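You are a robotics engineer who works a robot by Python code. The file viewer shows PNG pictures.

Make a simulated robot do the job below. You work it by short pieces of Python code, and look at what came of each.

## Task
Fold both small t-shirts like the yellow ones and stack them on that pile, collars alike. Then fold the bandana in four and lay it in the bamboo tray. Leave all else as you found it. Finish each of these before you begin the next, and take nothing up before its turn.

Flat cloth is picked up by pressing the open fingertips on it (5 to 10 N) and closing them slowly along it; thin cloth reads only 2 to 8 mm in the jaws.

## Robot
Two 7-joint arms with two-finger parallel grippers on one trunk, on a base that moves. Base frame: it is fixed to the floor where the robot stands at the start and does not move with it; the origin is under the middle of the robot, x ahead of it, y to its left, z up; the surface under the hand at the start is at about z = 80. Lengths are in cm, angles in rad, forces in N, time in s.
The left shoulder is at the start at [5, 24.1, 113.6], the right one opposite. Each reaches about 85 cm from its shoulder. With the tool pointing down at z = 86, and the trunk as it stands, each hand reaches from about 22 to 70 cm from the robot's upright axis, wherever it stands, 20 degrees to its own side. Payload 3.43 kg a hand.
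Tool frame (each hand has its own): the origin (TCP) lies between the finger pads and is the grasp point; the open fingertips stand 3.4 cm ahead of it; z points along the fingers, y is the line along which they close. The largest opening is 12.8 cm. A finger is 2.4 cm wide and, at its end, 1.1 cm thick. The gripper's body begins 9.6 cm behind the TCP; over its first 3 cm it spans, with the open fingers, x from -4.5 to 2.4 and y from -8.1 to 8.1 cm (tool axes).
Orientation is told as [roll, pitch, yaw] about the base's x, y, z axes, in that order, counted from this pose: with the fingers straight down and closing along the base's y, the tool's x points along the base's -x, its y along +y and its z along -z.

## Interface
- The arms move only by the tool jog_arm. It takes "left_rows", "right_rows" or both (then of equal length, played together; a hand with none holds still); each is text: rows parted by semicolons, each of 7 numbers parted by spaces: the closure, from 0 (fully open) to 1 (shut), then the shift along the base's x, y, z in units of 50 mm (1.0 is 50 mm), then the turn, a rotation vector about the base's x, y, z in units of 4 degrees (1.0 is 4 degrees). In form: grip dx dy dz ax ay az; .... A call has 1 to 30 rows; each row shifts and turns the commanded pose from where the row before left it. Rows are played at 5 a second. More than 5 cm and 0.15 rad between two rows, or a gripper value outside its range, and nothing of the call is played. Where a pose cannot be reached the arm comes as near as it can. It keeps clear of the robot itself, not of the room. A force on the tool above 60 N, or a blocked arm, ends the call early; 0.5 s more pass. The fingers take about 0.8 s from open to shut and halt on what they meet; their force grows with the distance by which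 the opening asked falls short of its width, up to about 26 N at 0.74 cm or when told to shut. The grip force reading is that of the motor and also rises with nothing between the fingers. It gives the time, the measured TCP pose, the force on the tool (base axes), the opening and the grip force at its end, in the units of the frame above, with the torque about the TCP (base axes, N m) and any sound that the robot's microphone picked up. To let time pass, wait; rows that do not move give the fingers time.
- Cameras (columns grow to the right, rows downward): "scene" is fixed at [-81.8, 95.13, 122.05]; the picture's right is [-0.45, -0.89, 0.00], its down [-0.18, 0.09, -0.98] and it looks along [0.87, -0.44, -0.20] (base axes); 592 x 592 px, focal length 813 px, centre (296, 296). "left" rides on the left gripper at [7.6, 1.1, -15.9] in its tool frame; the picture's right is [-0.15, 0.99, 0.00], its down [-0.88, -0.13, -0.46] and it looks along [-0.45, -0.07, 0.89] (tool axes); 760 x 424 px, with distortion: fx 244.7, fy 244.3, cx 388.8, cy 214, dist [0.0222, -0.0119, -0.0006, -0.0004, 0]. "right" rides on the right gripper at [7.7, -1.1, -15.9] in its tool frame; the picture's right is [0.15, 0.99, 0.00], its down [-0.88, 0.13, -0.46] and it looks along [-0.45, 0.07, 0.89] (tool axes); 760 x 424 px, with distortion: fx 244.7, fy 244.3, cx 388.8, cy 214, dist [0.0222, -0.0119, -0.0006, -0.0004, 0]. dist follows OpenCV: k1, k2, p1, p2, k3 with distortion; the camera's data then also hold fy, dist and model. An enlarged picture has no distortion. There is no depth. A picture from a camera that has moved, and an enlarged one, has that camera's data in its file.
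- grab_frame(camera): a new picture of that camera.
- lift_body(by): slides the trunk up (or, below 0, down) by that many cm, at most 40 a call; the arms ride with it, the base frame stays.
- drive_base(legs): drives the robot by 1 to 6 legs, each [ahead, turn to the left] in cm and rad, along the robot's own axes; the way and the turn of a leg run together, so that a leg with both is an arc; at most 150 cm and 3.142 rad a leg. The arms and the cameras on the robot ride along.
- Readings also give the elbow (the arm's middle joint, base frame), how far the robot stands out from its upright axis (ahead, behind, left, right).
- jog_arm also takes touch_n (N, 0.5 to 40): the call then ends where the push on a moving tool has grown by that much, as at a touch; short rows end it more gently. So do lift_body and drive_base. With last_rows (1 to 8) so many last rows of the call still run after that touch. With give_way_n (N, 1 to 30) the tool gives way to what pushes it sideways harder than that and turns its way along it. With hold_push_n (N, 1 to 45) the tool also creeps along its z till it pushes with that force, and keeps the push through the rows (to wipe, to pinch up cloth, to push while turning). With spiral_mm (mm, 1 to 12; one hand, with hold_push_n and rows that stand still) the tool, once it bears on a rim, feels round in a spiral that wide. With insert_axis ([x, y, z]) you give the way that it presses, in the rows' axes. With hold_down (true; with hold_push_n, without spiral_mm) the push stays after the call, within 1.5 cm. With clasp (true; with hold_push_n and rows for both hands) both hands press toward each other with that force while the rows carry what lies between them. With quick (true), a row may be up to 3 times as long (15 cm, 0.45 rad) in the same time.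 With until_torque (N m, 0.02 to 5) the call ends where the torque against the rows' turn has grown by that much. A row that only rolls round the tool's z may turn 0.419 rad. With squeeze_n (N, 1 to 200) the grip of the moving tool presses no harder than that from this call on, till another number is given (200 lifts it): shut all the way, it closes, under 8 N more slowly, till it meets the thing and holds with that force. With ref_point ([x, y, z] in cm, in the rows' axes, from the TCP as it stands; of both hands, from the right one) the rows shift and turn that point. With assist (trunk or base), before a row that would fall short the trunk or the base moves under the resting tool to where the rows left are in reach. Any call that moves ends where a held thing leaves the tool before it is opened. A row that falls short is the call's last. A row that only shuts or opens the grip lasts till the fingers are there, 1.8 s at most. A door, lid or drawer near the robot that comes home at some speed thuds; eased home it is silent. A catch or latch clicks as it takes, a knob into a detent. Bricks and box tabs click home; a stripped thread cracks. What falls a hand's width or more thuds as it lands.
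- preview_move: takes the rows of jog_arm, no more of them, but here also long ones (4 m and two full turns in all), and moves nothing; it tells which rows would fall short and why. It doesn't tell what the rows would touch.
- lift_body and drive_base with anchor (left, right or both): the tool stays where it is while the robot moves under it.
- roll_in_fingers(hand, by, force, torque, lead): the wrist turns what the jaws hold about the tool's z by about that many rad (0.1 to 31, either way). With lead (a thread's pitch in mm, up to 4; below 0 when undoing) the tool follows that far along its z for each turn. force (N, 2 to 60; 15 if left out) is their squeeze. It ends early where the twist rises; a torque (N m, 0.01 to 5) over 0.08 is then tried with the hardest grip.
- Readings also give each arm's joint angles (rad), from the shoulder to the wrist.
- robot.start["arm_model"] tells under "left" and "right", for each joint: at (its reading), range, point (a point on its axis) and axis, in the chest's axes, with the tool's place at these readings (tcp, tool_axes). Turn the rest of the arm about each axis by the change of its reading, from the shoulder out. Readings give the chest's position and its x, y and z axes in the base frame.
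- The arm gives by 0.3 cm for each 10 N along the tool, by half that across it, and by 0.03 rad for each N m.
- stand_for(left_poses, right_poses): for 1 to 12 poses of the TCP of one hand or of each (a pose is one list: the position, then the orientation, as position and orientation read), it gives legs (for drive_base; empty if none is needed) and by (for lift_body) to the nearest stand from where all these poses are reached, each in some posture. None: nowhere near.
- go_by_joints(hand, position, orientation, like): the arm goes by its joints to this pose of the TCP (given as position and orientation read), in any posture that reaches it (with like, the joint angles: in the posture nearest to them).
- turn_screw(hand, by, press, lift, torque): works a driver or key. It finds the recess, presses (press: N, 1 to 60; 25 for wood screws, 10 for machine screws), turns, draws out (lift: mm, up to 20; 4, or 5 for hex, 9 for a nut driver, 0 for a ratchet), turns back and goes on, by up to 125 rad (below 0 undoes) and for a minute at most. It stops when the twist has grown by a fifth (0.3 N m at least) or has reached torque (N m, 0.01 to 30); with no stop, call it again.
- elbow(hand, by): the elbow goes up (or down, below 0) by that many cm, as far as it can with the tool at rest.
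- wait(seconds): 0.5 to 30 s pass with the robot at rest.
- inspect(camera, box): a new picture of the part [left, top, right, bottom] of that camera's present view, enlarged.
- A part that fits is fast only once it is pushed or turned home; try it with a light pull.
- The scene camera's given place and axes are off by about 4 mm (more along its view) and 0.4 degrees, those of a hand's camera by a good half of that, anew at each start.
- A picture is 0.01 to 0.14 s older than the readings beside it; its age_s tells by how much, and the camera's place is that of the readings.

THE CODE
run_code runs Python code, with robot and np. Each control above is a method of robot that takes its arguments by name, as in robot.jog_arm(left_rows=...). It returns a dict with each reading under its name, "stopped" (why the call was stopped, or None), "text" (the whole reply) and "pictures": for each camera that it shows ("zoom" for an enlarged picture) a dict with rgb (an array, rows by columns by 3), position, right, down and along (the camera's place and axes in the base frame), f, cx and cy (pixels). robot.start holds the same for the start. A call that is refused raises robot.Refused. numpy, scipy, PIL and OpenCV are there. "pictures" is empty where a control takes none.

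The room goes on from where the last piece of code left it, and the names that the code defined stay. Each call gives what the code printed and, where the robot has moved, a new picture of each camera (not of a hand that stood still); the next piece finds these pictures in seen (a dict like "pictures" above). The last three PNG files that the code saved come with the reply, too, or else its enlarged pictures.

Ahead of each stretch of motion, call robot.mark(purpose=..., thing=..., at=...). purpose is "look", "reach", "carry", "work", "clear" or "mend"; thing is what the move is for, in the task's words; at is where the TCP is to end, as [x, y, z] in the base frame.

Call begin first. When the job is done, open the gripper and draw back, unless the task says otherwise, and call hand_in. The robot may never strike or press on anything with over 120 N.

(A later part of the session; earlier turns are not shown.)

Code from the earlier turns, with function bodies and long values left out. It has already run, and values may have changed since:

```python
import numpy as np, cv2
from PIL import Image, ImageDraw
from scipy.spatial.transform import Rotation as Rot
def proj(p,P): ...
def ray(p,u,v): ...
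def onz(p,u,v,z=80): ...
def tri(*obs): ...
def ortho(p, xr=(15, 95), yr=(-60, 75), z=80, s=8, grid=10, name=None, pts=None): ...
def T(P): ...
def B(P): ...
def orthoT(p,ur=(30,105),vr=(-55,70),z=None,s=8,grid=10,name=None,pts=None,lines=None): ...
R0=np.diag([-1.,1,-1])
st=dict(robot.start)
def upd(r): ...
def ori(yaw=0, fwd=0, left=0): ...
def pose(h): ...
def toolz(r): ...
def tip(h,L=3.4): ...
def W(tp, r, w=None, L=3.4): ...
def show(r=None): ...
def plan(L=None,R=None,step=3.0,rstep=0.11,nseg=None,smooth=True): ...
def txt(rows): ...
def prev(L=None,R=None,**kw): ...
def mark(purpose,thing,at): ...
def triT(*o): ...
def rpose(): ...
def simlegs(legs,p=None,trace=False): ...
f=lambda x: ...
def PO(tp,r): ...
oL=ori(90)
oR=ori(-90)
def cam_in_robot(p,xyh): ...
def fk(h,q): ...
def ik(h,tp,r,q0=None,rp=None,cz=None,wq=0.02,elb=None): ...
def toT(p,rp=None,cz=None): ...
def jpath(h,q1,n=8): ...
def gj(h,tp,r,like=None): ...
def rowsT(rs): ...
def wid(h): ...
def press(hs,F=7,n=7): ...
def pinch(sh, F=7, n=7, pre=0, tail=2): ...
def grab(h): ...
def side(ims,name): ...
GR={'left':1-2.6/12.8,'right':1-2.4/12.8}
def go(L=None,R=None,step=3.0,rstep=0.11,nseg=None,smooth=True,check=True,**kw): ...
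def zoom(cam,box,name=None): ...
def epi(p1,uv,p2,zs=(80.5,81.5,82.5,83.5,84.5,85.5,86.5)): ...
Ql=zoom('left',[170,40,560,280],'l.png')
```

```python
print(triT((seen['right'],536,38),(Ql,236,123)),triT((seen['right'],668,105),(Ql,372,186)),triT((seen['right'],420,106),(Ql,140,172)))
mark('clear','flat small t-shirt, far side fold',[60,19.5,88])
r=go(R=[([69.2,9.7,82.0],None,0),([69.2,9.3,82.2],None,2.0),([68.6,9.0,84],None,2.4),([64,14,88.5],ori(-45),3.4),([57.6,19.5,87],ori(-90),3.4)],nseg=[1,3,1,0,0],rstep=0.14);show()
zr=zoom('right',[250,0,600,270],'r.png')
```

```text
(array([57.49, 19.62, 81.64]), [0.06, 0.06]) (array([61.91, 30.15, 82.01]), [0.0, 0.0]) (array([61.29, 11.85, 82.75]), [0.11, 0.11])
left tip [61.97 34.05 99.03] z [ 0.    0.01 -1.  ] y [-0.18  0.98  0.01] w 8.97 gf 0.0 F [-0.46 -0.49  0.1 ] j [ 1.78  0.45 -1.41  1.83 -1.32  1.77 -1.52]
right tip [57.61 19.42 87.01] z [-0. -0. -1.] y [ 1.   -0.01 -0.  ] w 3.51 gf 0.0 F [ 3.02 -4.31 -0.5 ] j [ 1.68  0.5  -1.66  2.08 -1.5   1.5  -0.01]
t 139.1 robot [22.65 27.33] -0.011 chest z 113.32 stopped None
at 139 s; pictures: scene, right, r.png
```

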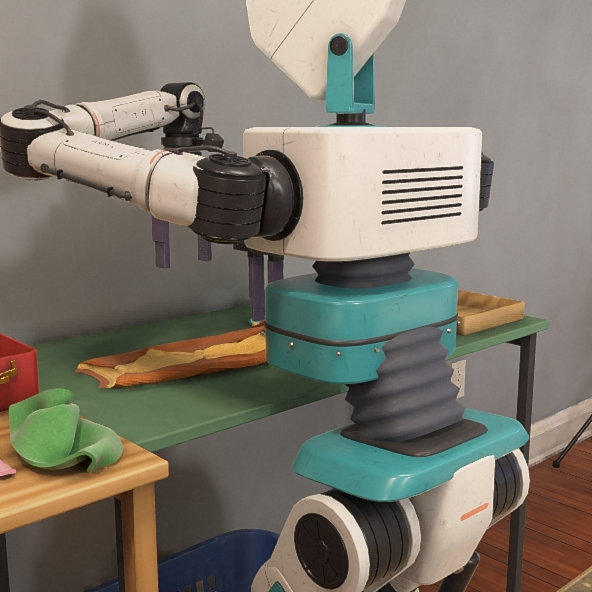

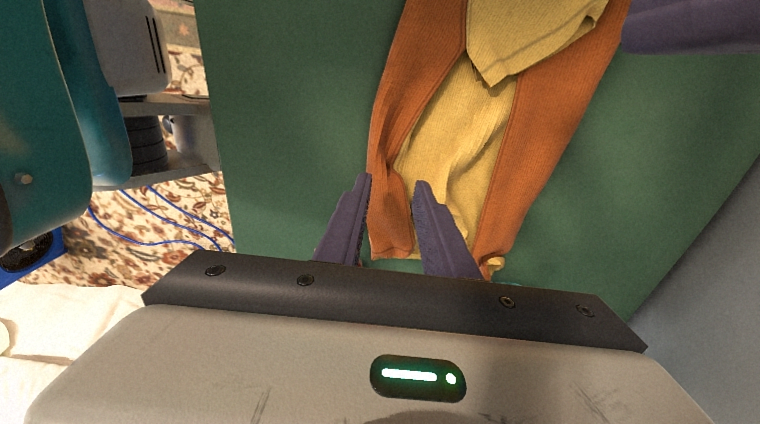

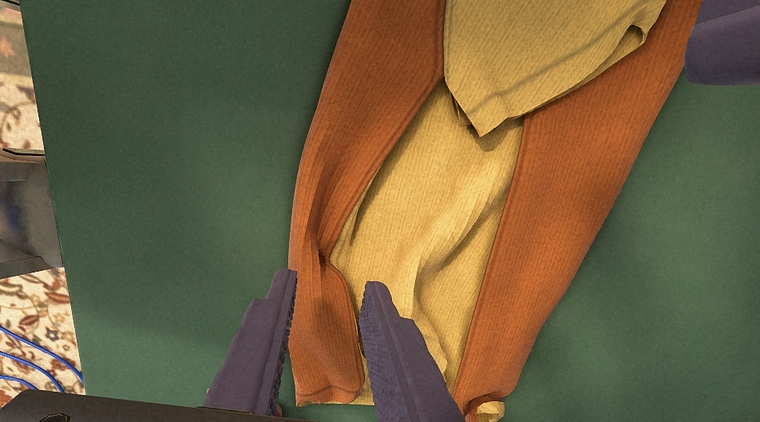

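```python
mark('mend','flat small t-shirt, near flap',[63.5,20.8,82])
r=go(R=[([58.2,20.8,81.25],oR,3.2)],step=1.6)
r=pinch({'right':(-0.9,0)},F=None,n=5);show()
zr=zoom('right',[300,100,500,250],'r0.png')
if st['right_width']>0.12:
    r=go(R=[([59.5,20.8,83.6],ori(-90,-4)),([63.3,20.8,82.6],ori(-90,-10))],step=1.3);show()
    Ql=zoom('left',[170,40,560,280],'l.png')
    zr=zoom('right',[250,0,600,270],'r.png')
```

```text
left tip [61.97 34.04 99.03] z [ 0.    0.01 -1.  ] y [-0.18  0.98  0.01] w 8.97 gf 0.1 F [-0.09 -1.02 -0.7 ] j [ 1.78  0.45 -1.41  1.83 -1.32  1.77 -1.52]
right tip [57.36 20.8  81.29] z [ 0.    0.01 -1.  ] y [1.   0.01 0.  ] w 0.19 gf 26.0 F [ 3.29 -4.08  0.3 ] j [ 1.57  0.45 -1.74  2.05 -1.66  1.42  0.02]
t 142.1 robot [22.65 27.33] -0.011 chest z 113.33 stopped None
left tip [63.55 34.22 98.93] z [-0.01  0.01 -1.  ] y [-0.27  0.96  0.02] w 9.26 gf 8.1 F [45.21 -2.82 -5.5 ] j [ 1.78  0.43 -1.42  1.77 -1.33  1.78 -1.49]
right tip [64.26 21.5  83.13] z [ 0.01  0.03 -1.  ] y [1.   0.04 0.01] w 0.19 gf 26.0 F [-45.62  -1.12   3.8 ] j [ 1.6   0.42 -1.71  1.82 -1.58  1.41 -0.23]
t 144.0 robot [22.65 27.33] -0.011 chest z 113.33 stopped None
at 145 s; pictures: scene, right, left, r0.png, l.png, r.png
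```

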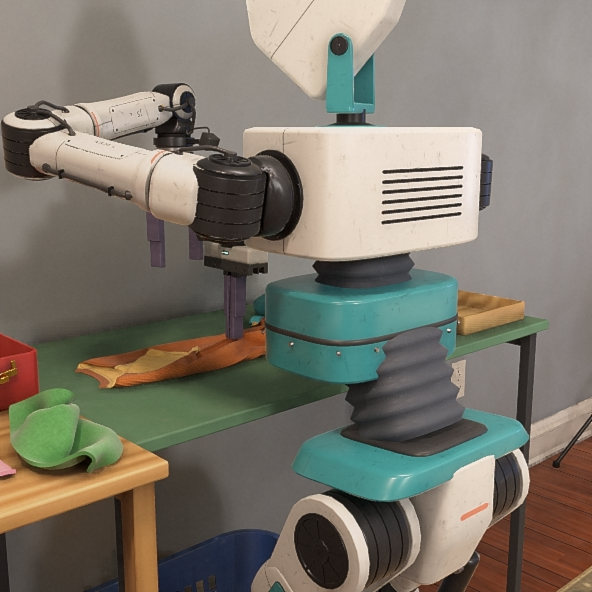

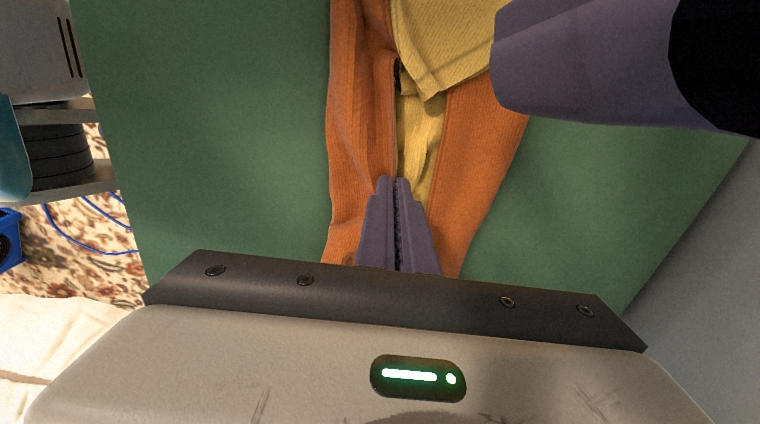

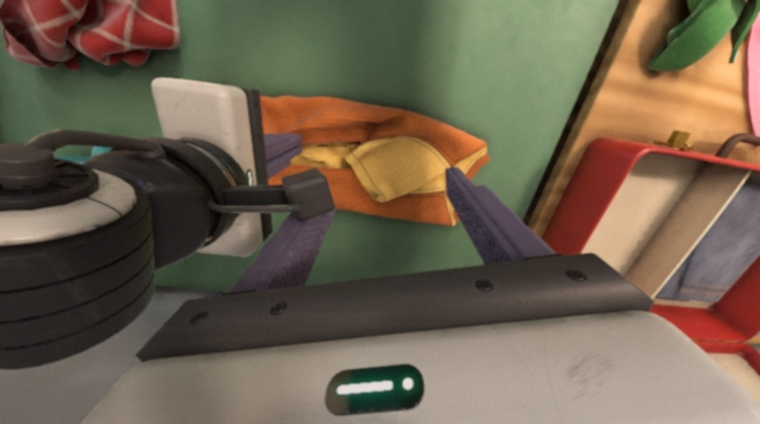

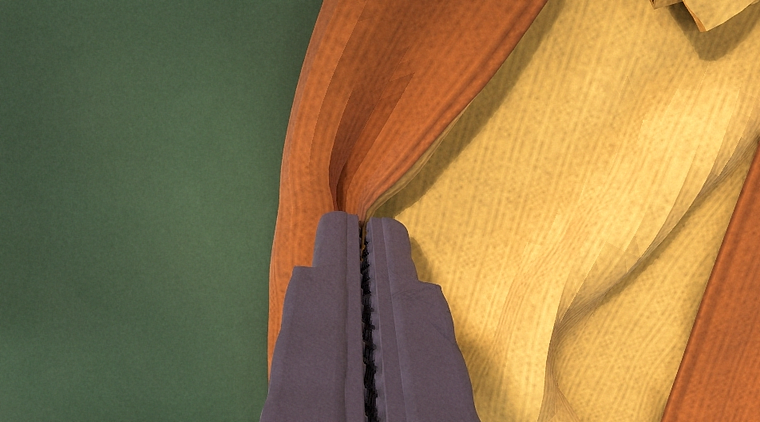

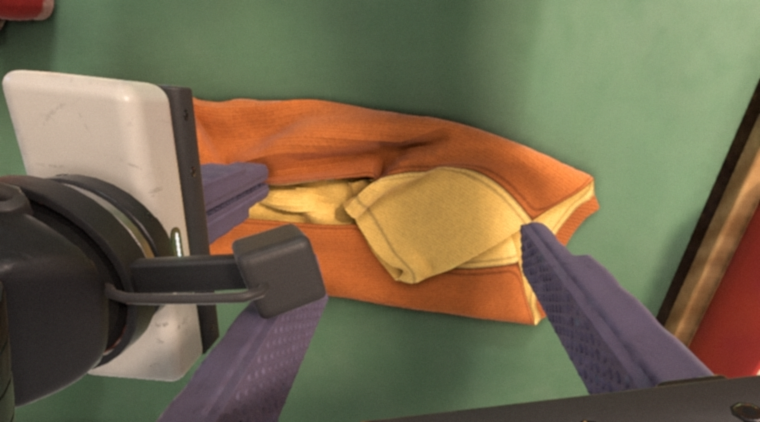

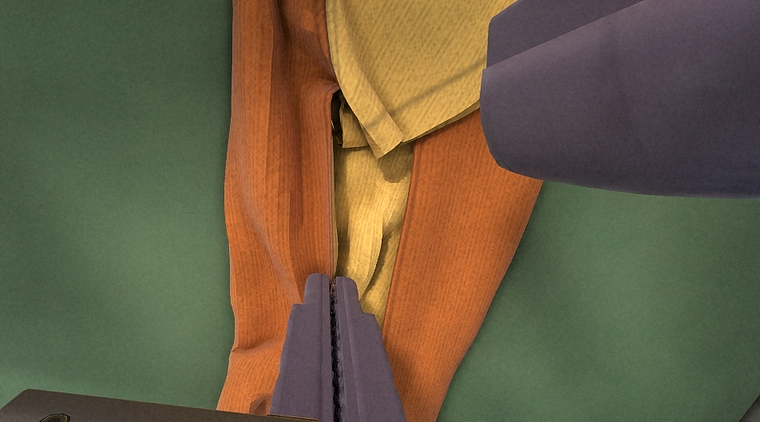

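```python
mark('mend','left hand clear of the right camera',[72,44,99])
r=upd(robot.jog_arm(left_rows=rowsT([(9,2.5,0,0),(9,2.5,1,0),(8,2.5,3,0),(7,2,3,0),(6,1,3,0)])));GR['left']=1-6/12.8;show()
```

```text
left tip [72.46 44.04 99.01] z [ 0.  0. -1.] y [-0.17  0.98  0.  ] w 5.96 gf 0.0 F [-0.57 -1.6  -0.1 ] j [ 1.75  0.59 -1.42  1.52 -1.44  1.82 -2.  ]
right tip [63.27 20.82 82.53] z [-0.17 -0.   -0.98] y [ 0.98 -0.   -0.17] w 0.19 gf 25.6 F [ 3.05 -4.22 -0.9 ] j [ 1.55  0.38 -1.68  1.64 -1.44  1.52 -0.33]
t 146.1 robot [22.65 27.33] -0.011 chest z 113.33 stopped None
at 146 s; pictures: scene, right, left
```

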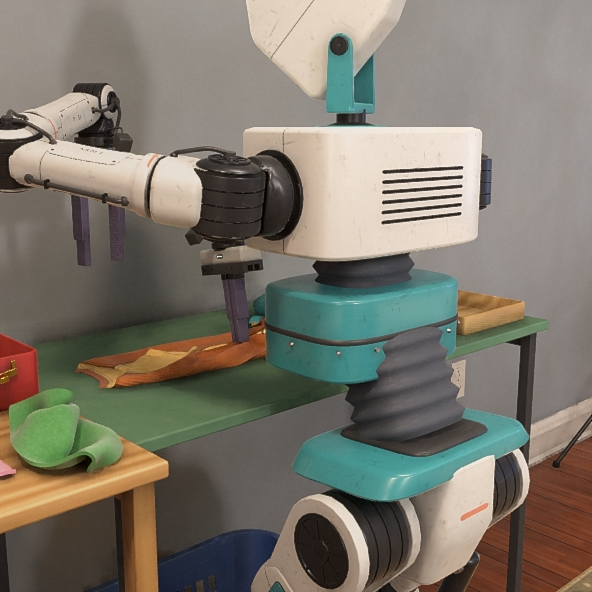

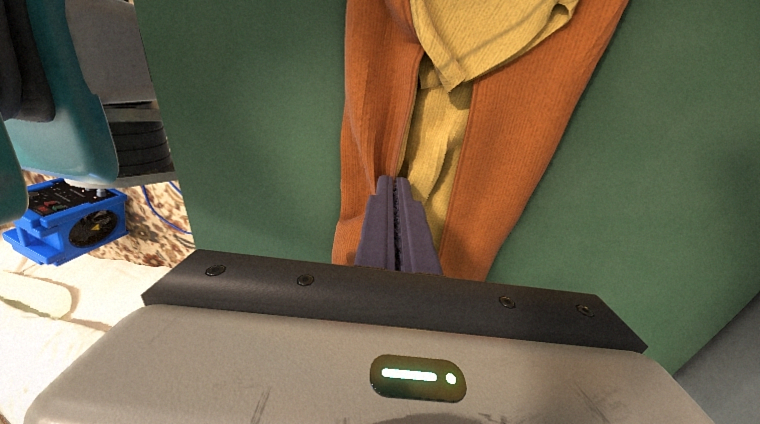

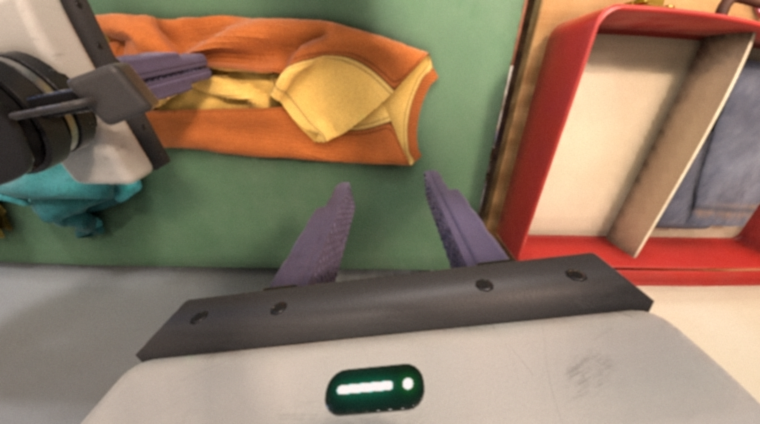

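```python
from scipy.spatial import cKDTree
def boxpts(xr,yr,zr,s=1.0):
    ax=[np.linspace(a,b,max(2,int(np.ceil((b-a)/s))+1)) for a,b in (xr,yr,zr)]
    G=np.stack(np.meshgrid(*ax,indexing='ij'),-1); m=np.zeros(G.shape[:3],bool);m[[0,-1]]=1;m[:,[0,-1]]=1;m[:,:,[0,-1]]=1
    return G[m]
def cyl(r,z0,z1,s=1.2):
    a=np.linspace(0,2*np.pi,int(2*np.pi*r/s),endpoint=False)
    return np.array([[r*np.cos(t),r*np.sin(t),z] for z in np.arange(z0,z1+.01,s) for t in a])
BODY={h:np.vstack([boxpts((-4.5,2.4),(-8.1,8.1),(-15,-9.6)),cyl(4.3,-21,-15),cyl(5.8,-29,-21),boxpts((6,10.4),(sg*1.1-2.1,sg*1.1+2.1),(-19.5,-14.6)),boxpts((3,7),(sg*1.1-1,sg*1.1+1),(-19,-17))]) for h,sg in(('left',1),('right',-1))}
def cloud(h,c,r,w):
    F=np.vstack([boxpts((-1.2,1.2),sorted((s*w/2,s*(w/2+t))),zr) for s in(1,-1) for t,zr in((1.1,(-1,3.4)),(2.1,(-9.6,-1)))])
    M=r.as_matrix()@R0; P=np.vstack([F,BODY[h]])@M.T+c
    rp=rpose();sg=1 if h=='left' else -1
    S_=toT(np.array([5,sg*24.1,0]));Wr=c-23.6*M[:,2];d=Wr-S_;D=np.linalg.norm(d)
    o=np.cross([0,0,1.],d)*sg;o/=np.linalg.norm(o);E=S_+d/2+o*np.sqrt(max(30.6**2-D*D/4,0))
    arm=np.vstack([np.linspace(Wr,E,16),np.linspace(E,S_,16)])
    return P,arm
OBS={'wall':([96.8,-200,0],[200,200,300]),'case':([58,63.3,80],[91,110,91.5]),'lid':([86.5,63.3,80],[100,110,125]),'wood':([22,61,75],[100,150,82.3]),'green':([26,63,80],[50,80,89.5]),'tray':([42.5,-45,80],[68,-19.5,86])}
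def clearance(L=None,R=None,**kw):
    o=plan(L,R,**kw);n=len(next(iter(o.values())));cur={h:list(pose(h)) for h in('left','right')};worst={}
    def note(k,d,i):
        if d<worst.get(k,(99,))[0]:worst[k]=(round(float(d),1),i)
    for i in range(n):
        C={}
        for h in cur:
            w=st[h+'_width']
            if h in o:
                x=o[h][i];cur[h][0]=cur[h][0]+T(x[1:4]*5);cur[h][1]=Rot.from_rotvec(T(np.radians(4*x[4:])))*cur[h][1];w=12.8*(1-x[0])
            C[h]=cloud(h,*cur[h],w)
            if h in o:
                for k,(lo,hi) in OBS.items():
                    dd=lambda P:np.linalg.norm(np.maximum(np.maximum(np.array(lo)-P,P-np.array(hi)),0),axis=1).min()
                    note(h[0]+'-'+k,min(dd(C[h][0]),dd(C[h][1])-6),i)
        tl,tr=cKDTree(C['left'][0]),cKDTree(C['right'][0])
        note('hands',tl.query(C['right'][0])[0].min(),i)
        note('arms',min(tl.query(C['right'][1])[0].min()-5.5,tr.query(C['left'][1])[0].min()-5.5,cKDTree(C['left'][1]).query(C['right'][1])[0].min()-11),i)
    return {k:v for k,v in worst.items() if v[0]<4}
_go=go
def go(L=None,R=None,step=3.0,rstep=0.11,nseg=None,smooth=True,margin=1.2,skip=(),**kw):
    c=clearance(L,R,step=step,rstep=rstep,nseg=nseg,smooth=smooth)
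    if c:print('clearance',c)
    bad={k:v for k,v in c.items() if v[0]<margin and k not in skip}
    if bad: raise RuntimeError('NOT MOVED, too near: %s'%bad)
    return _go(L,R,step,rstep,nseg,smooth,**kw)
mark('clear','flat small t-shirt, near flap',[58,14,96])
r=go(R=[([63.3,20.8,82.0],None,0),([64,20.8,82.3],None,2.0),([65.2,20.8,82.8],ori(-90,-5),2.0),([63,19,90],ori(-70),3),([57,17,97],ori(-20),4)],nseg=[1,3,1,0,0],rstep=0.14);show()
Qr=zoom('right',[270,60,660,280],'r.png')
Ql=grab('left')
orthoT(Ql,ur=(48,86),vr=(2,60),z=81.2,s=16,grid=5,name='o.png')
Qs=zoom('scene',[50,290,290,420],'s.png')
```

```text
left tip [72.44 44.   99.03] z [ 0.    0.01 -1.  ] y [-0.17  0.98  0.01] w 5.96 gf 0.1 F [-0.44 -0.81 -0.2 ] j [ 1.75  0.59 -1.42  1.53 -1.44  1.82 -2.  ]
right tip [57.04 16.93 97.08] z [ 0.  0. -1.] y [0.34 0.94 0.  ] w 3.89 gf 0.0 F [ 1.06 -0.31 -1.6 ] j [ 1.79  0.58 -1.44  2.08 -1.28  1.7  -1.28]
t 149.6 robot [22.65 27.33] -0.011 chest z 113.41 stopped None
at 150 s; pictures: scene, right, r.png, o.png, s.png
```

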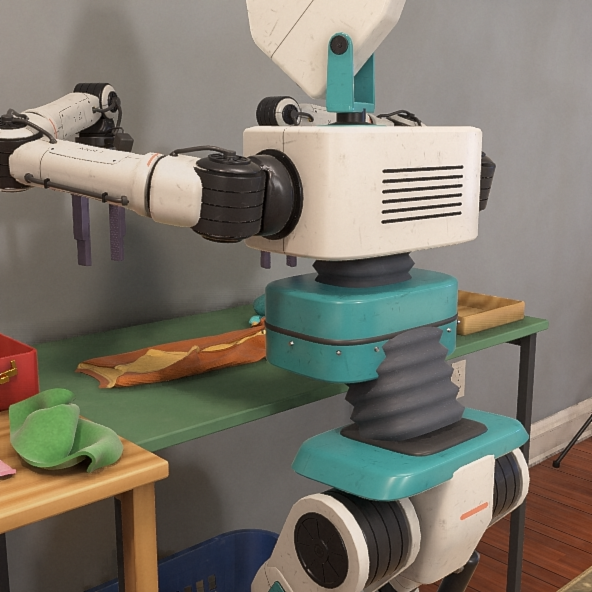

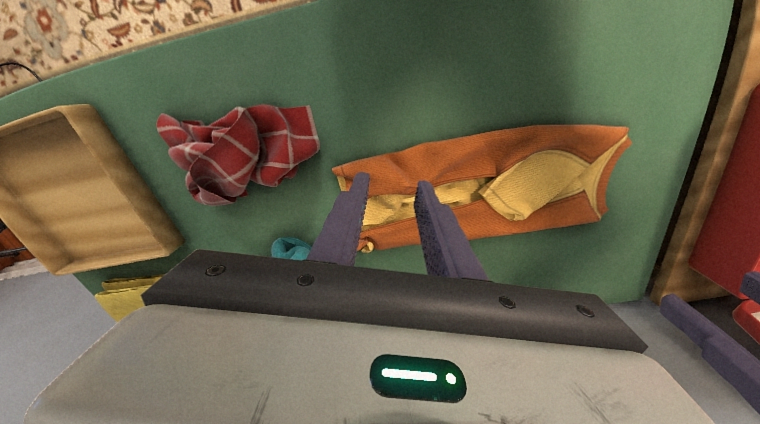

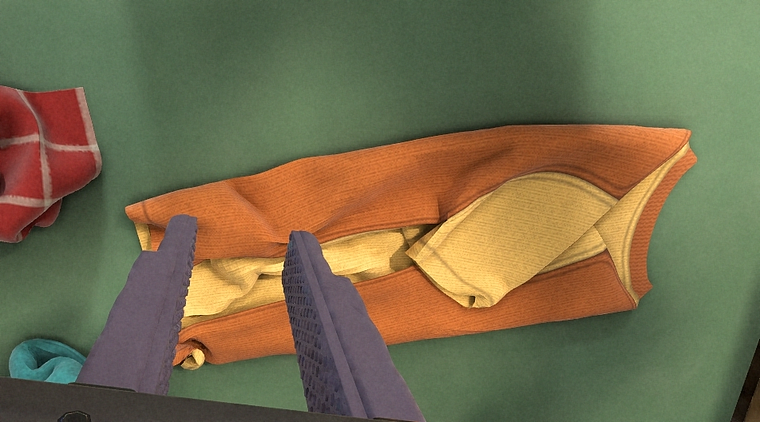

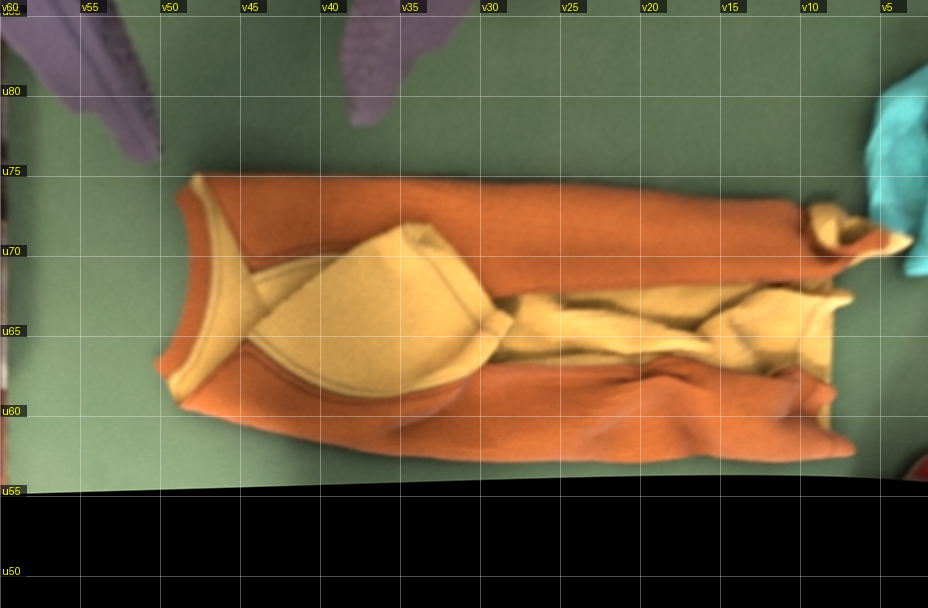

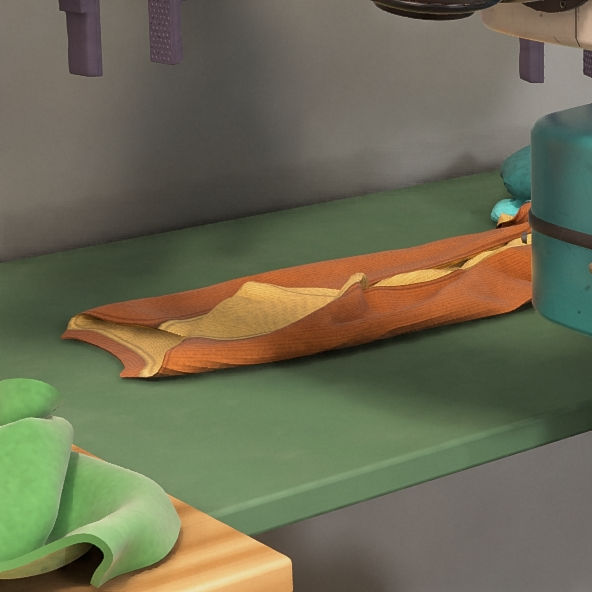

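```python
qL=[1.5,0.4,-1.55,1.3,-1.6,1.55,0.6];qR=[1.55,0.2,-1.6,1.3,-1.6,1.55,-1.5]
rp=rpose()
for hd in (-10,-5,0,10,15,20):
    r_=[rp[0],rp[1],np.radians(hd)]
    out=[]
    for v in (47.5,52,14):
        a=ik('left',[73.6,v,80.3],ori(180,-3),q0=qL,rp=r_,wq=0.005,elb=110);b=ik('right',[61.8,v,80.3],ori(0,5),q0=qR,rp=r_,wq=0.005,elb=110)
        out.append('v%d L e%.1f j2 %.2f j7 %.1f| R e%.1f j2 %.2f j7 %.1f'%(v,a[1],a[0][1],a[0][6],b[1],b[0][1],b[0][6]))
    print(hd,'  ;  '.join(out))
Qr2=zoom('right',[320,160,420,270],'r.png')
```

```text
-10 v47 L e0.0 j2 0.93 j7 0.9| R e4.5 j2 -0.38 j7 -1.7  ;  v52 L e0.0 j2 1.03 j7 0.8| R e7.4 j2 -0.38 j7 -1.7  ;  v14 L e0.0 j2 -0.08 j7 1.1| R e0.0 j2 0.46 j7 -1.8
-5 v47 L e0.0 j2 0.79 j7 0.9| R e2.6 j2 -0.38 j7 -1.7  ;  v52 L e0.0 j2 0.89 j7 0.8| R e5.5 j2 -0.38 j7 -1.7  ;  v14 L e0.0 j2 -0.25 j7 1.0| R e0.0 j2 0.58 j7 -1.8
0 v47 L e0.0 j2 0.64 j7 0.8| R e0.7 j2 -0.38 j7 -1.6  ;  v52 L e0.0 j2 0.74 j7 0.7| R e3.6 j2 -0.38 j7 -1.6  ;  v14 L e0.7 j2 -0.38 j7 1.0| R e0.0 j2 0.70 j7 -1.7
10 v47 L e0.0 j2 0.34 j7 0.7| R e0.0 j2 -0.20 j7 -1.5  ;  v52 L e0.0 j2 0.44 j7 0.6| R e0.0 j2 -0.37 j7 -1.6  ;  v14 L e4.4 j2 -0.38 j7 1.0| R e0.0 j2 0.94 j7 -1.6
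15 v47 L e0.0 j2 0.19 j7 0.6| R e0.0 j2 -0.08 j7 -1.4  ;  v52 L e0.0 j2 0.28 j7 0.6| R e0.0 j2 -0.24 j7 -1.5  ;  v14 L e6.4 j2 -0.38 j7 1.0| R e0.0 j2 1.07 j7 -1.6
20 v47 L e0.0 j2 0.03 j7 0.5| R e0.0 j2 0.03 j7 -1.3  ;  v52 L e0.0 j2 0.12 j7 0.5| R e0.0 j2 -0.12 j7 -1.4  ;  v14 L e8.4 j2 -0.38 j7 1.0| R e0.0 j2 1.20 j7 -1.6
at 150 s; pictures: r.png
```

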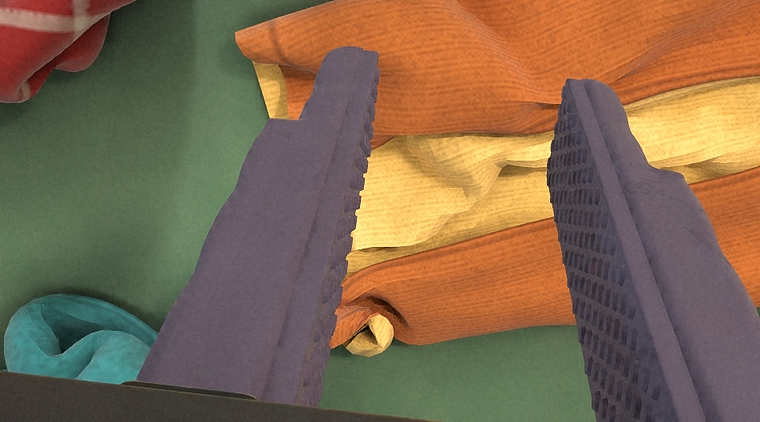

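```python
mark('mend','flat small t-shirt, far hem corner',[70.3,8.3,87])
r=go(L=[([72,47,93],ori(175),4.6)],R=[([70.3,8.3,87.5],ori(-90),4.4)],rstep=0.145);show()
Qr3=zoom('right',[330,120,470,250],'r.png')
Ql=grab('left')
Qs=zoom('scene',[235,300,285,350],'s.png')
```

```text
left tip [72.07 47.01 93.04] z [-0. -0. -1.] y [-0.09 -1.    0.  ] w 4.77 gf 0.2 F [-0.84 -3.61 -0.4 ] j [ 1.74  0.71 -1.6   1.63 -1.44  1.64  0.84]
right tip [70.32  8.31 87.45] z [ 0. -0. -1.] y [1. 0. 0.] w 4.49 gf 0.0 F [ 1.22 -3.69 -0.8 ] j [ 1.64  0.7  -1.63  1.7  -1.52  1.55 -0.58]
t 154.3 robot [22.65 27.33] -0.011 chest z 113.47 stopped None
at 154 s; pictures: scene, right, left, r.png, s.png
```

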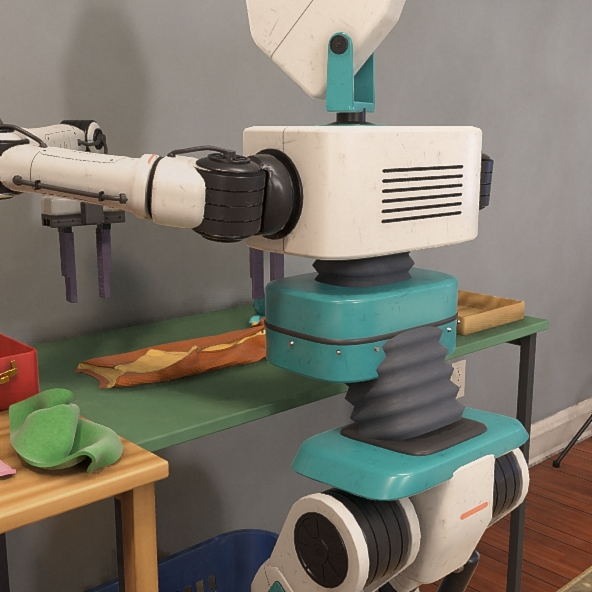

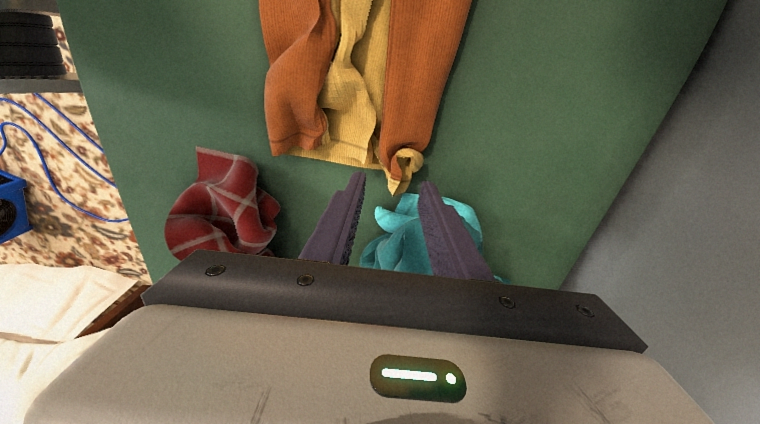

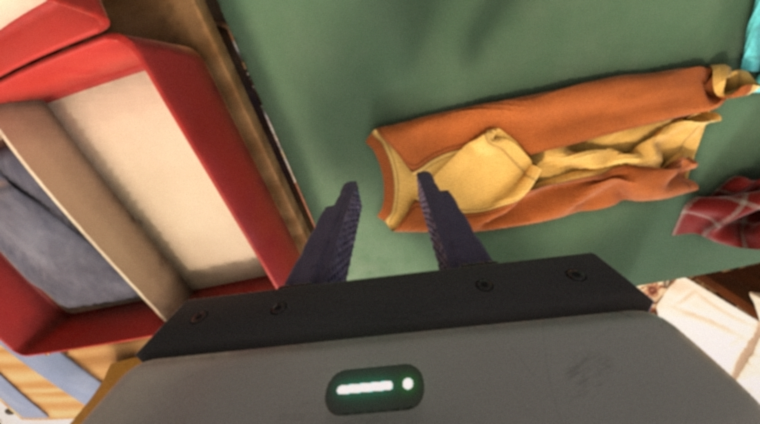

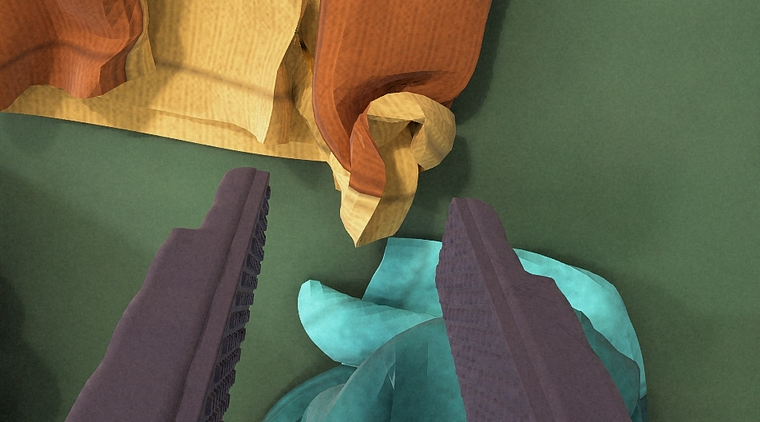

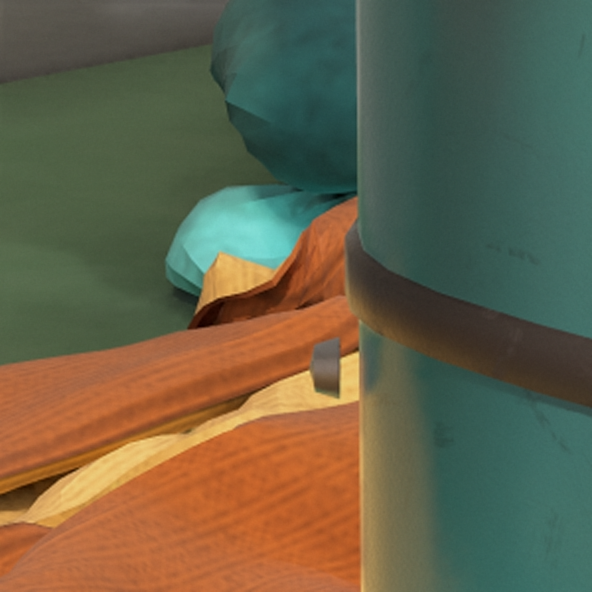

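```python
Ql2=zoom('left',[680,45,760,125])
Image.fromarray(Ql2['rgb']).resize((380,212)).save('l.png')
epi(Qr3,(357,246),Ql2,zs=(81,82,83,84));epi(Qr3,(352,188),Ql2,zs=(82,83,84))
orthoT(Ql,ur=(54,80),vr=(36,56),z=80.8,s=24,grid=2,name='o.png')
```

```text
z 81 [71.25  5.22] [498. 187.]
  z 82 [71.17  5.63] [534. 194.]
  z 83 [71.09  6.05] [572. 201.]
  z 84 [71.    6.46] [613. 209.]
  z 82 [70.68  7.64] [426. 240.]
  z 83 [70.62  7.97] [465. 247.]
  z 84 [70.56  8.31] [507. 254.]
at 154 s; pictures: l.png, o.png
```

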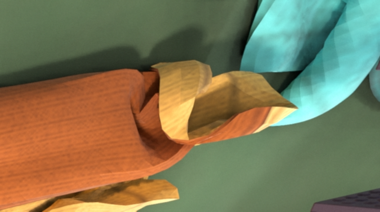

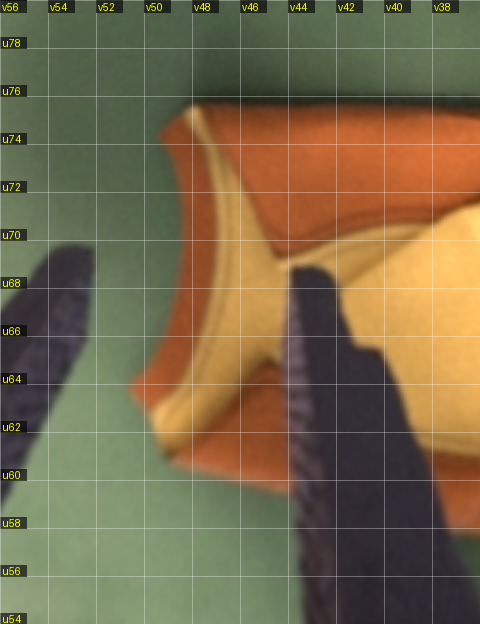

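```python
r=go(R=[([70.9,7.2,82.4],oR,3.0)],step=1.8)
r=pinch({'right':(0,0)},F=None,n=4);print(st['right_width'])
r=go(R=[([68.8,7.0,82.9],ori(-90,12)),([66.3,6.8,81.7],ori(-90,24)),([65.7,6.8,82.1],None,2.0),([64.2,6.8,82.4],None,2.0),([63.5,12,90],ori(-60,8),4.6),([62,24,93],ori(-10,0),4.6)],nseg=[2,2,3,1,0,0],rstep=0.14);show()
Qr3=zoom('right',[150,70,550,290],'r.png')
```

```text
0.21
left tip [72.09 47.01 93.05] z [-0. -0. -1.] y [-0.09 -1.    0.  ] w 4.77 gf 0.1 F [-1.54 -2.78  0.2 ] j [ 1.74  0.71 -1.6   1.63 -1.44  1.64  0.84]
right tip [62.   23.96 92.91] z [ 0. -0. -1.] y [0.17 0.99 0.  ] w 4.62 gf 0.1 F [ 0.72 -0.73 -2.  ] j [ 1.74  0.34 -1.55  1.81 -1.4   1.61 -1.51]
t 161.8 robot [22.65 27.33] -0.011 chest z 113.47 stopped None
at 162 s; pictures: scene, right, r.png
```

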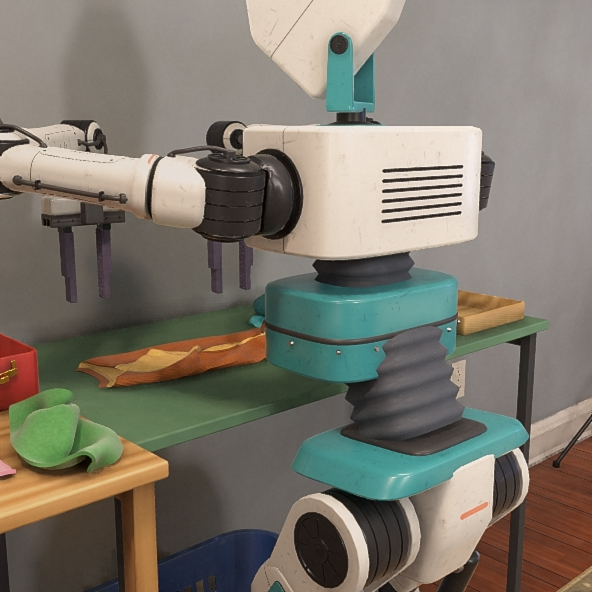

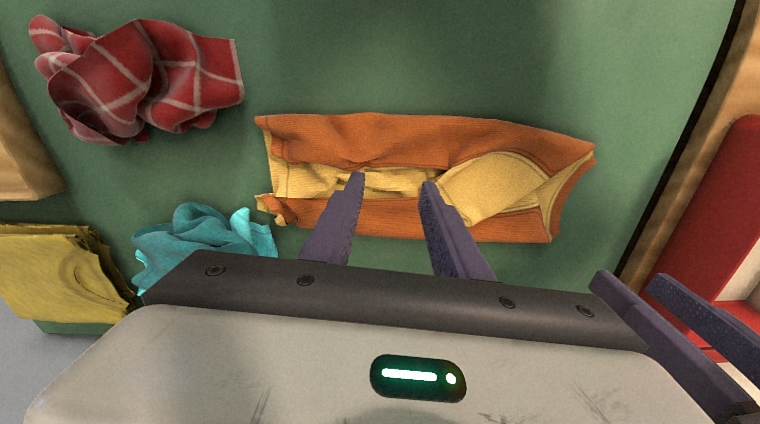

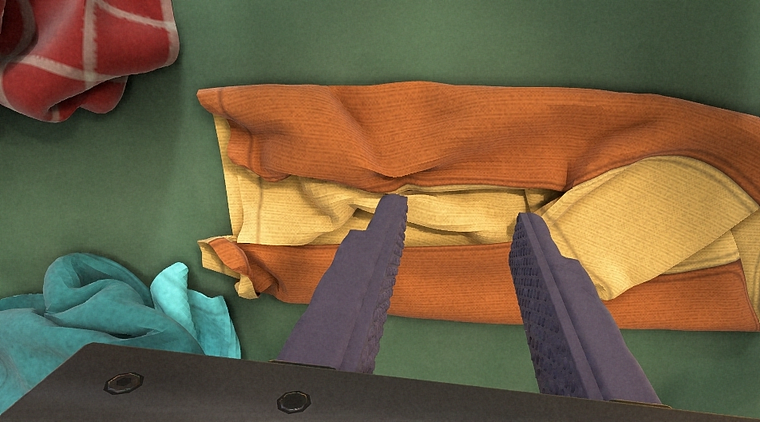

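```python
mark('reach','flat small t-shirt, both shoulder corners',[74,47.7,82])
r=upd(robot.drive_base(legs=[[-2.0,0.32]],anchor='left'));show()
L=[([74.5,47.7,87],ori(180,-3),3.6),([74.0,47.7,82.6],ori(180,-3),3.6)]
R=[([61,46,88],ori(0,5),3.6),([62.1,48.5,82.6],ori(0,5),3.6)]
r=go(L,R);show()
Ql=grab('left');Qr=grab('right')
side([orthoT(Ql,ur=(56,80),vr=(40,56),z=80.6,s=22,grid=2),orthoT(Qr,ur=(56,80),vr=(40,56),z=80.6,s=22,grid=2)],'o.png')
```

```text
left tip [72.06 47.16 93.07] z [-0.  0. -1.] y [-0.08 -1.   -0.  ] w 4.77 gf 0.0 F [-0.77 -2.28 -0.4 ] j [ 1.71  0.13 -1.58  1.06 -1.45  1.65  0.54]
right tip [59.08 36.33 92.88] z [ 0. -0. -1.] y [-0.14  0.99 -0.  ] w 4.62 gf 0.0 F [ 0.57  0.88 -1.5 ] j [ 1.75  0.34 -1.56  1.81 -1.39  1.6  -1.5 ]
t 165.4 robot [20.54 26.93] 0.31 chest z 113.44 stopped None
clearance {'hands': (3.9, 6), 'arms': (-5.5, 6)}
Traceback (most recent call last):
  File "code65", line 6, in <module>
    r=go(L,R);show()
  File "code60", line 44, in go
    if bad: raise RuntimeError('NOT MOVED, too near: %s'%bad)
            ^^^^^^^^^^^^^^^^^^^^^^^^^^^^^^^^^^^^^^^^^^^^^^^^^
RuntimeError: NOT MOVED, too near: {'arms': (-5.5, 6)}
at 165 s; pictures: scene, right
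```

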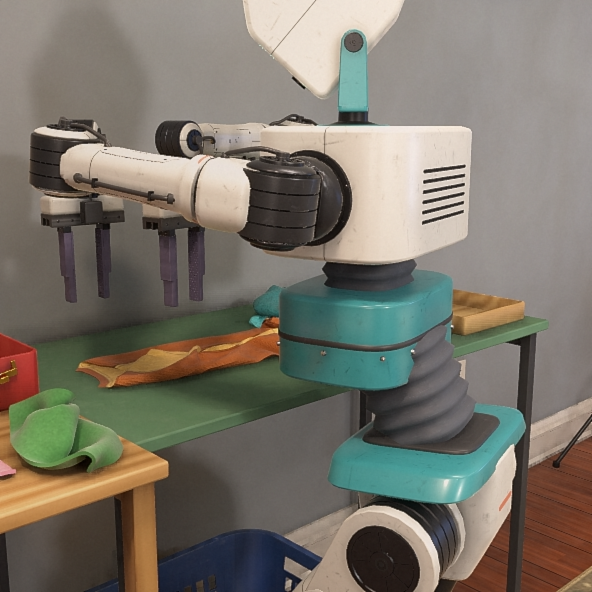

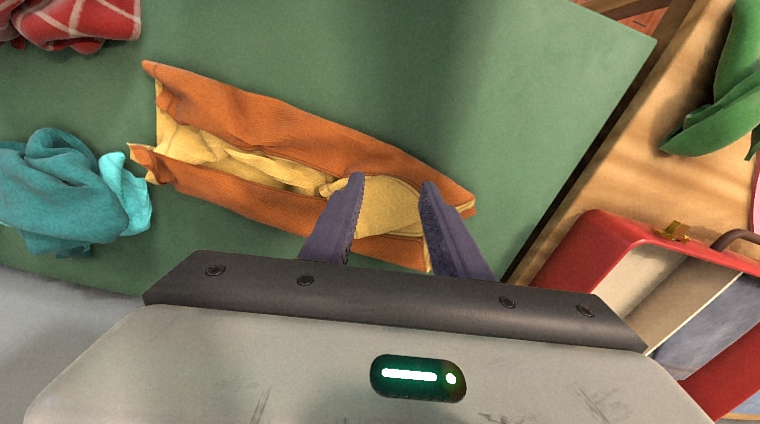

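```python
def evalpair(Lw,Rw,rp,qL0,qR0,w=3.6):
    a=ik('left',Lw[0],Lw[1],q0=qL0,rp=rp,wq=0.005,elb=110);b=ik('right',Rw[0],Rw[1],q0=qR0,rp=rp,wq=0.005,elb=110)
    C={}
    for h,Wp,s in(('left',Lw,a),('right',Rw,b)):
        c=np.array(Wp[0])-3.4*toolz(Wp[1]);P,_=cloud(h,c,Wp[1],w);Wr=c-23.6*toolz(Wp[1]);C[h]=(P,np.linspace(Wr,s[2],16))
    tl,tr=cKDTree(C['left'][0]),cKDTree(C['right'][0])
    return 'L e%.1f j2 %.2f j4 %.2f j7 %.1f| R e%.1f j2 %.2f j4 %.2f j7 %.1f| hands %.1f arms %.1f'%(a[1],a[0][1],a[0][3],a[0][6],b[1],b[0][1],b[0][3],b[0][6],tl.query(C['right'][0])[0].min(),min(tl.query(C['right'][1])[0].min(),tr.query(C['left'][1])[0].min())-5.5)
qL0=[1.5,0.4,-1.55,1.3,-1.6,1.55,-1.8];qR0=[1.55,0.2,-1.6,1.3,-1.6,1.55,1.0]
rp=rpose()
for hd,v,du,tl,tr,lf in [(17.8,48,0,12,2,0),(17.8,48,0,15,5,0),(17.8,52,-1.5,15,5,0),(25,53,-1.5,15,5,0),(17.8,33,-1.5,12,0,0),(0,33,-1.5,12,0,0),(0,15,-1.5,12,-5,0),(0,15,-1.5,15,-8,10),(-8,15,-1.5,15,-8,15),(5,15,-1.5,15,-8,0)]:
    print(hd,v,tl,tr,lf,evalpair(([62.1+du,v,80.3],ori(0,tl,lf)),([74+du,v,80.3],ori(-180,tr,lf)),[rp[0],rp[1],np.radians(hd)],qL0,qR0))
```

```text
17.8 48 12 2 0 L e0.0 j2 0.52 j4 1.88 j7 -2.1| R e0.0 j2 -0.17 j4 0.67 j7 1.2| hands 4.8 arms 3.4
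17.8 48 15 5 0 L e0.0 j2 0.55 j4 1.93 j7 -2.0| R e0.0 j2 -0.14 j4 0.77 j7 1.2| hands 4.7 arms 3.8
17.8 52 15 5 0 L e0.0 j2 0.68 j4 2.00 j7 -2.1| R e0.0 j2 -0.33 j4 0.51 j7 1.2| hands 4.7 arms 3.3
25 53 15 5 0 L e0.0 j2 0.54 j4 1.87 j7 -2.2| R e0.0 j2 -0.10 j4 0.78 j7 1.3| hands 4.7 arms 4.3
17.8 33 12 0 0 L e0.0 j2 0.10 j4 1.76 j7 -1.7| R e0.0 j2 0.41 j4 1.42 j7 1.3| hands 5.7 arms 5.3
0 33 12 0 0 L e0.0 j2 0.45 j4 2.05 j7 -1.5| R e0.0 j2 -0.10 j4 0.94 j7 1.1| hands 5.7 arms 3.4
0 15 12 -5 0 L e0.0 j2 -0.14 j4 1.52 j7 -1.5| R e0.0 j2 0.39 j4 1.29 j7 0.9| hands 6.9 arms 3.6
0 15 15 -8 10 L e0.0 j2 -0.29 j4 1.36 j7 -1.5| R e0.0 j2 0.47 j4 1.26 j7 0.8| hands 8.0 arms 3.8
-8 15 15 -8 15 L e0.0 j2 -0.21 j4 1.39 j7 -1.4| R e0.0 j2 0.27 j4 1.04 j7 0.6| hands 7.8 arms 0.7
5 15 15 -8 0 L e0.0 j2 -0.23 j4 1.48 j7 -1.5| R e0.0 j2 0.51 j4 1.33 j7 0.9| hands 8.3 arms 5.8
at 165 s; pictures: none, as the robot has not moved
```

```python
oLn=ori(0,12);oRf=ori(-180,2)
L=[([66,52,94],ori(90,5),3.6),([61,49.5,89],ori(10,11),3.6),([62.0,48.5,82.8],oLn,3.6)]
R=[([70,27,93],ori(-90),3.6),([75,40,90],ori(-170,0),3.6),([74.1,47.7,82.6],oRf,3.6)]
mark('reach','flat small t-shirt, both shoulder corners',[62,48.5,82.8])
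r=go(L,R,rstep=0.145);show()
Ql=grab('left');Qr=grab('right')
side([orthoT(Ql,ur=(56,80),vr=(40,56),z=80.6,s=22,grid=2),orthoT(Qr,ur=(56,80),vr=(40,56),z=80.6,s=22,grid=2)],'o.png')
```

```text
clearance {'hands': (0.9, 0), 'arms': (3.9, 25)}
Traceback (most recent call last):
  File "code67", line 6, in <module>
    r=go(L,R,rstep=0.145);show()
  File "code60", line 44, in go
    if bad: raise RuntimeError('NOT MOVED, too near: %s'%bad)
            ^^^^^^^^^^^^^^^^^^^^^^^^^^^^^^^^^^^^^^^^^^^^^^^^^
RuntimeError: NOT MOVED, too near: {'hands': (0.9, 0)}
at 165 s; pictures: none, as the robot has not moved
```

```python
L=[([71,51,94],ori(172,0),3.6),([65,53,94],ori(90,5),3.6),([61,49.5,89],ori(10,11),3.6),([62.0,48.5,82.8],oLn,3.6)]
R=[([60,29,93],ori(-10),3.6),([70,27,93],ori(-90),3.6),([75,40,90],ori(-170,0),3.6),([74.1,47.7,82.6],oRf,3.6)]
r=go(L,R,rstep=0.145);show()
Ql=grab('left');Qr=grab('right')
side([orthoT(Ql,ur=(56,80),vr=(40,56),z=80.6,s=22,grid=2),orthoT(Qr,ur=(56,80),vr=(40,56),z=80.6,s=22,grid=2)],'o.png')
```

```text
clearance {'hands': (2.8, 20), 'arms': (3.9, 26)}
left tip [62.   48.48 82.76] z [ 0.21 -0.   -0.98] y [ 0.  1. -0.] w 3.57 gf 0.0 F [-1.   0.5 -0.3] j [ 1.53  0.54 -1.66  1.91 -1.83  1.38 -2.06]
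right tip [74.06 47.66 82.59] z [ 0.03  0.   -1.  ] y [-0. -1. -0.] w 3.57 gf 0.2 F [ 5.16 -3.37 -1.4 ] j [ 1.59 -0.14 -1.8   0.74 -1.42  1.41  1.19]
t 171.4 robot [20.54 26.93] 0.31 chest z 113.43 stopped None
at 171 s; pictures: scene, right, left, o.png
```

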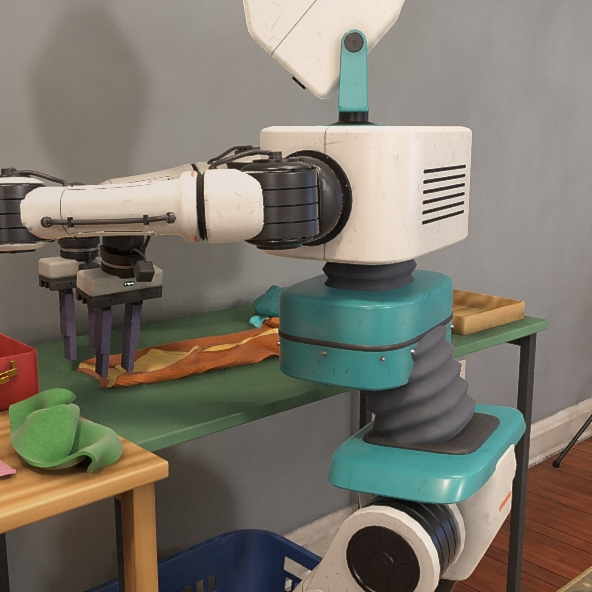

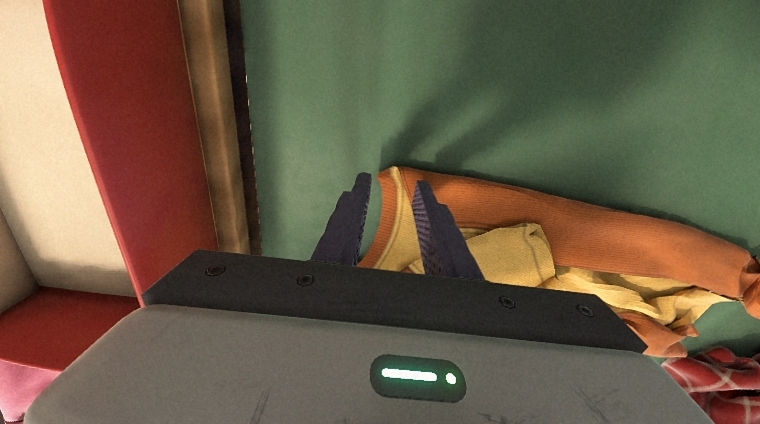

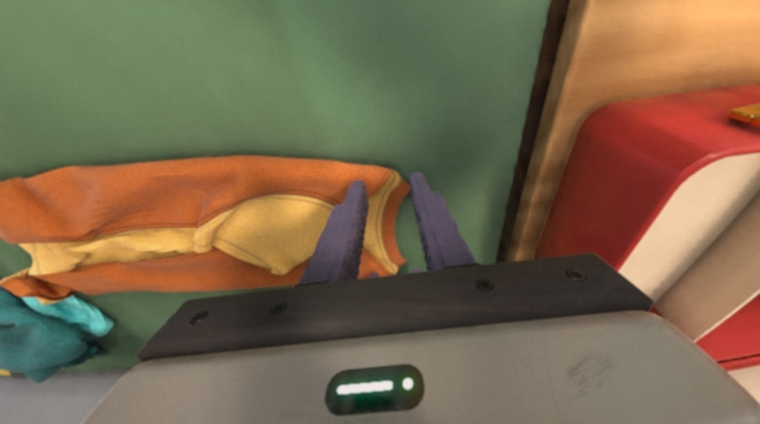

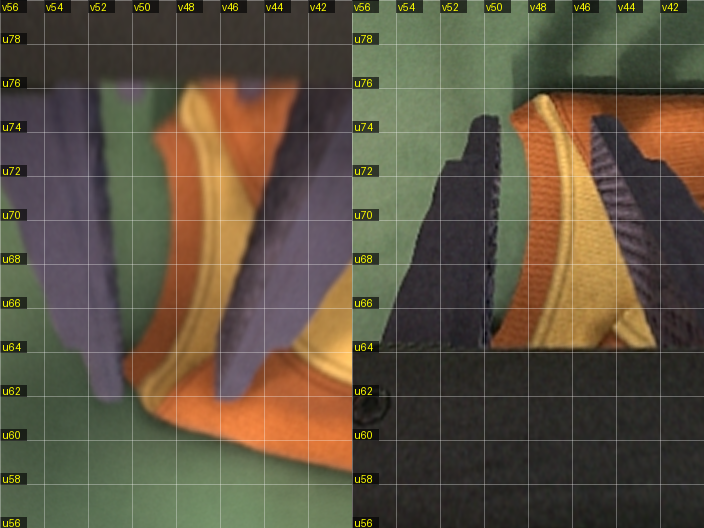

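```python
r=go([([62.1,48.8,80.7],oLn)],[([74.3,47.5,80.45],oRf)],step=1.2)
r=pinch({'left':(0,-1.5),'right':(0,-1.5)},pre=5,n=7);show()
side([Image.fromarray(zoom(h,[310,120,470,240])['rgb']).resize((500,375)) for h in('left','right')],'z.png')
if min(st['left_width'],st['right_width'])>0.15:
    mark('work','flat small t-shirt, half fold',[60,36,96])
    r=go([([61.3,48.5,82.5],oLn),([59.9,50.0,83.2],oLn),([59.8,47,90],oLn),([59.7,38,96.5],oLn)],[([73.5,47.8,82.3],oRf),([72.3,50,83],oRf),([72.2,47,90],oRf),([72.1,38,96.5],ori(-180,0))],step=2.4);show()
    Qs=zoom('scene',[50,230,290,420],'s.png')
```

```text
left tip [62.26 47.35 80.62] z [ 0.21  0.01 -0.98] y [0.   1.   0.01] w 0.4 gf 5.5 F [-0.32  4.99  8.4 ] j [ 1.49  0.5  -1.68  1.88 -1.88  1.36 -2.03]
right tip [74.3  46.21 80.32] z [ 0.04 -0.   -1.  ] y [-0. -1.  0.] w 0.0 gf 20.7 F [ 5.04 -2.71  6.4 ] j [ 1.56 -0.09 -1.82  0.8  -1.44  1.37  1.2 ]
t 175.0 robot [20.55 26.94] 0.31 chest z 113.43 stopped None
at 175 s; pictures: scene, right, left, z.png
```

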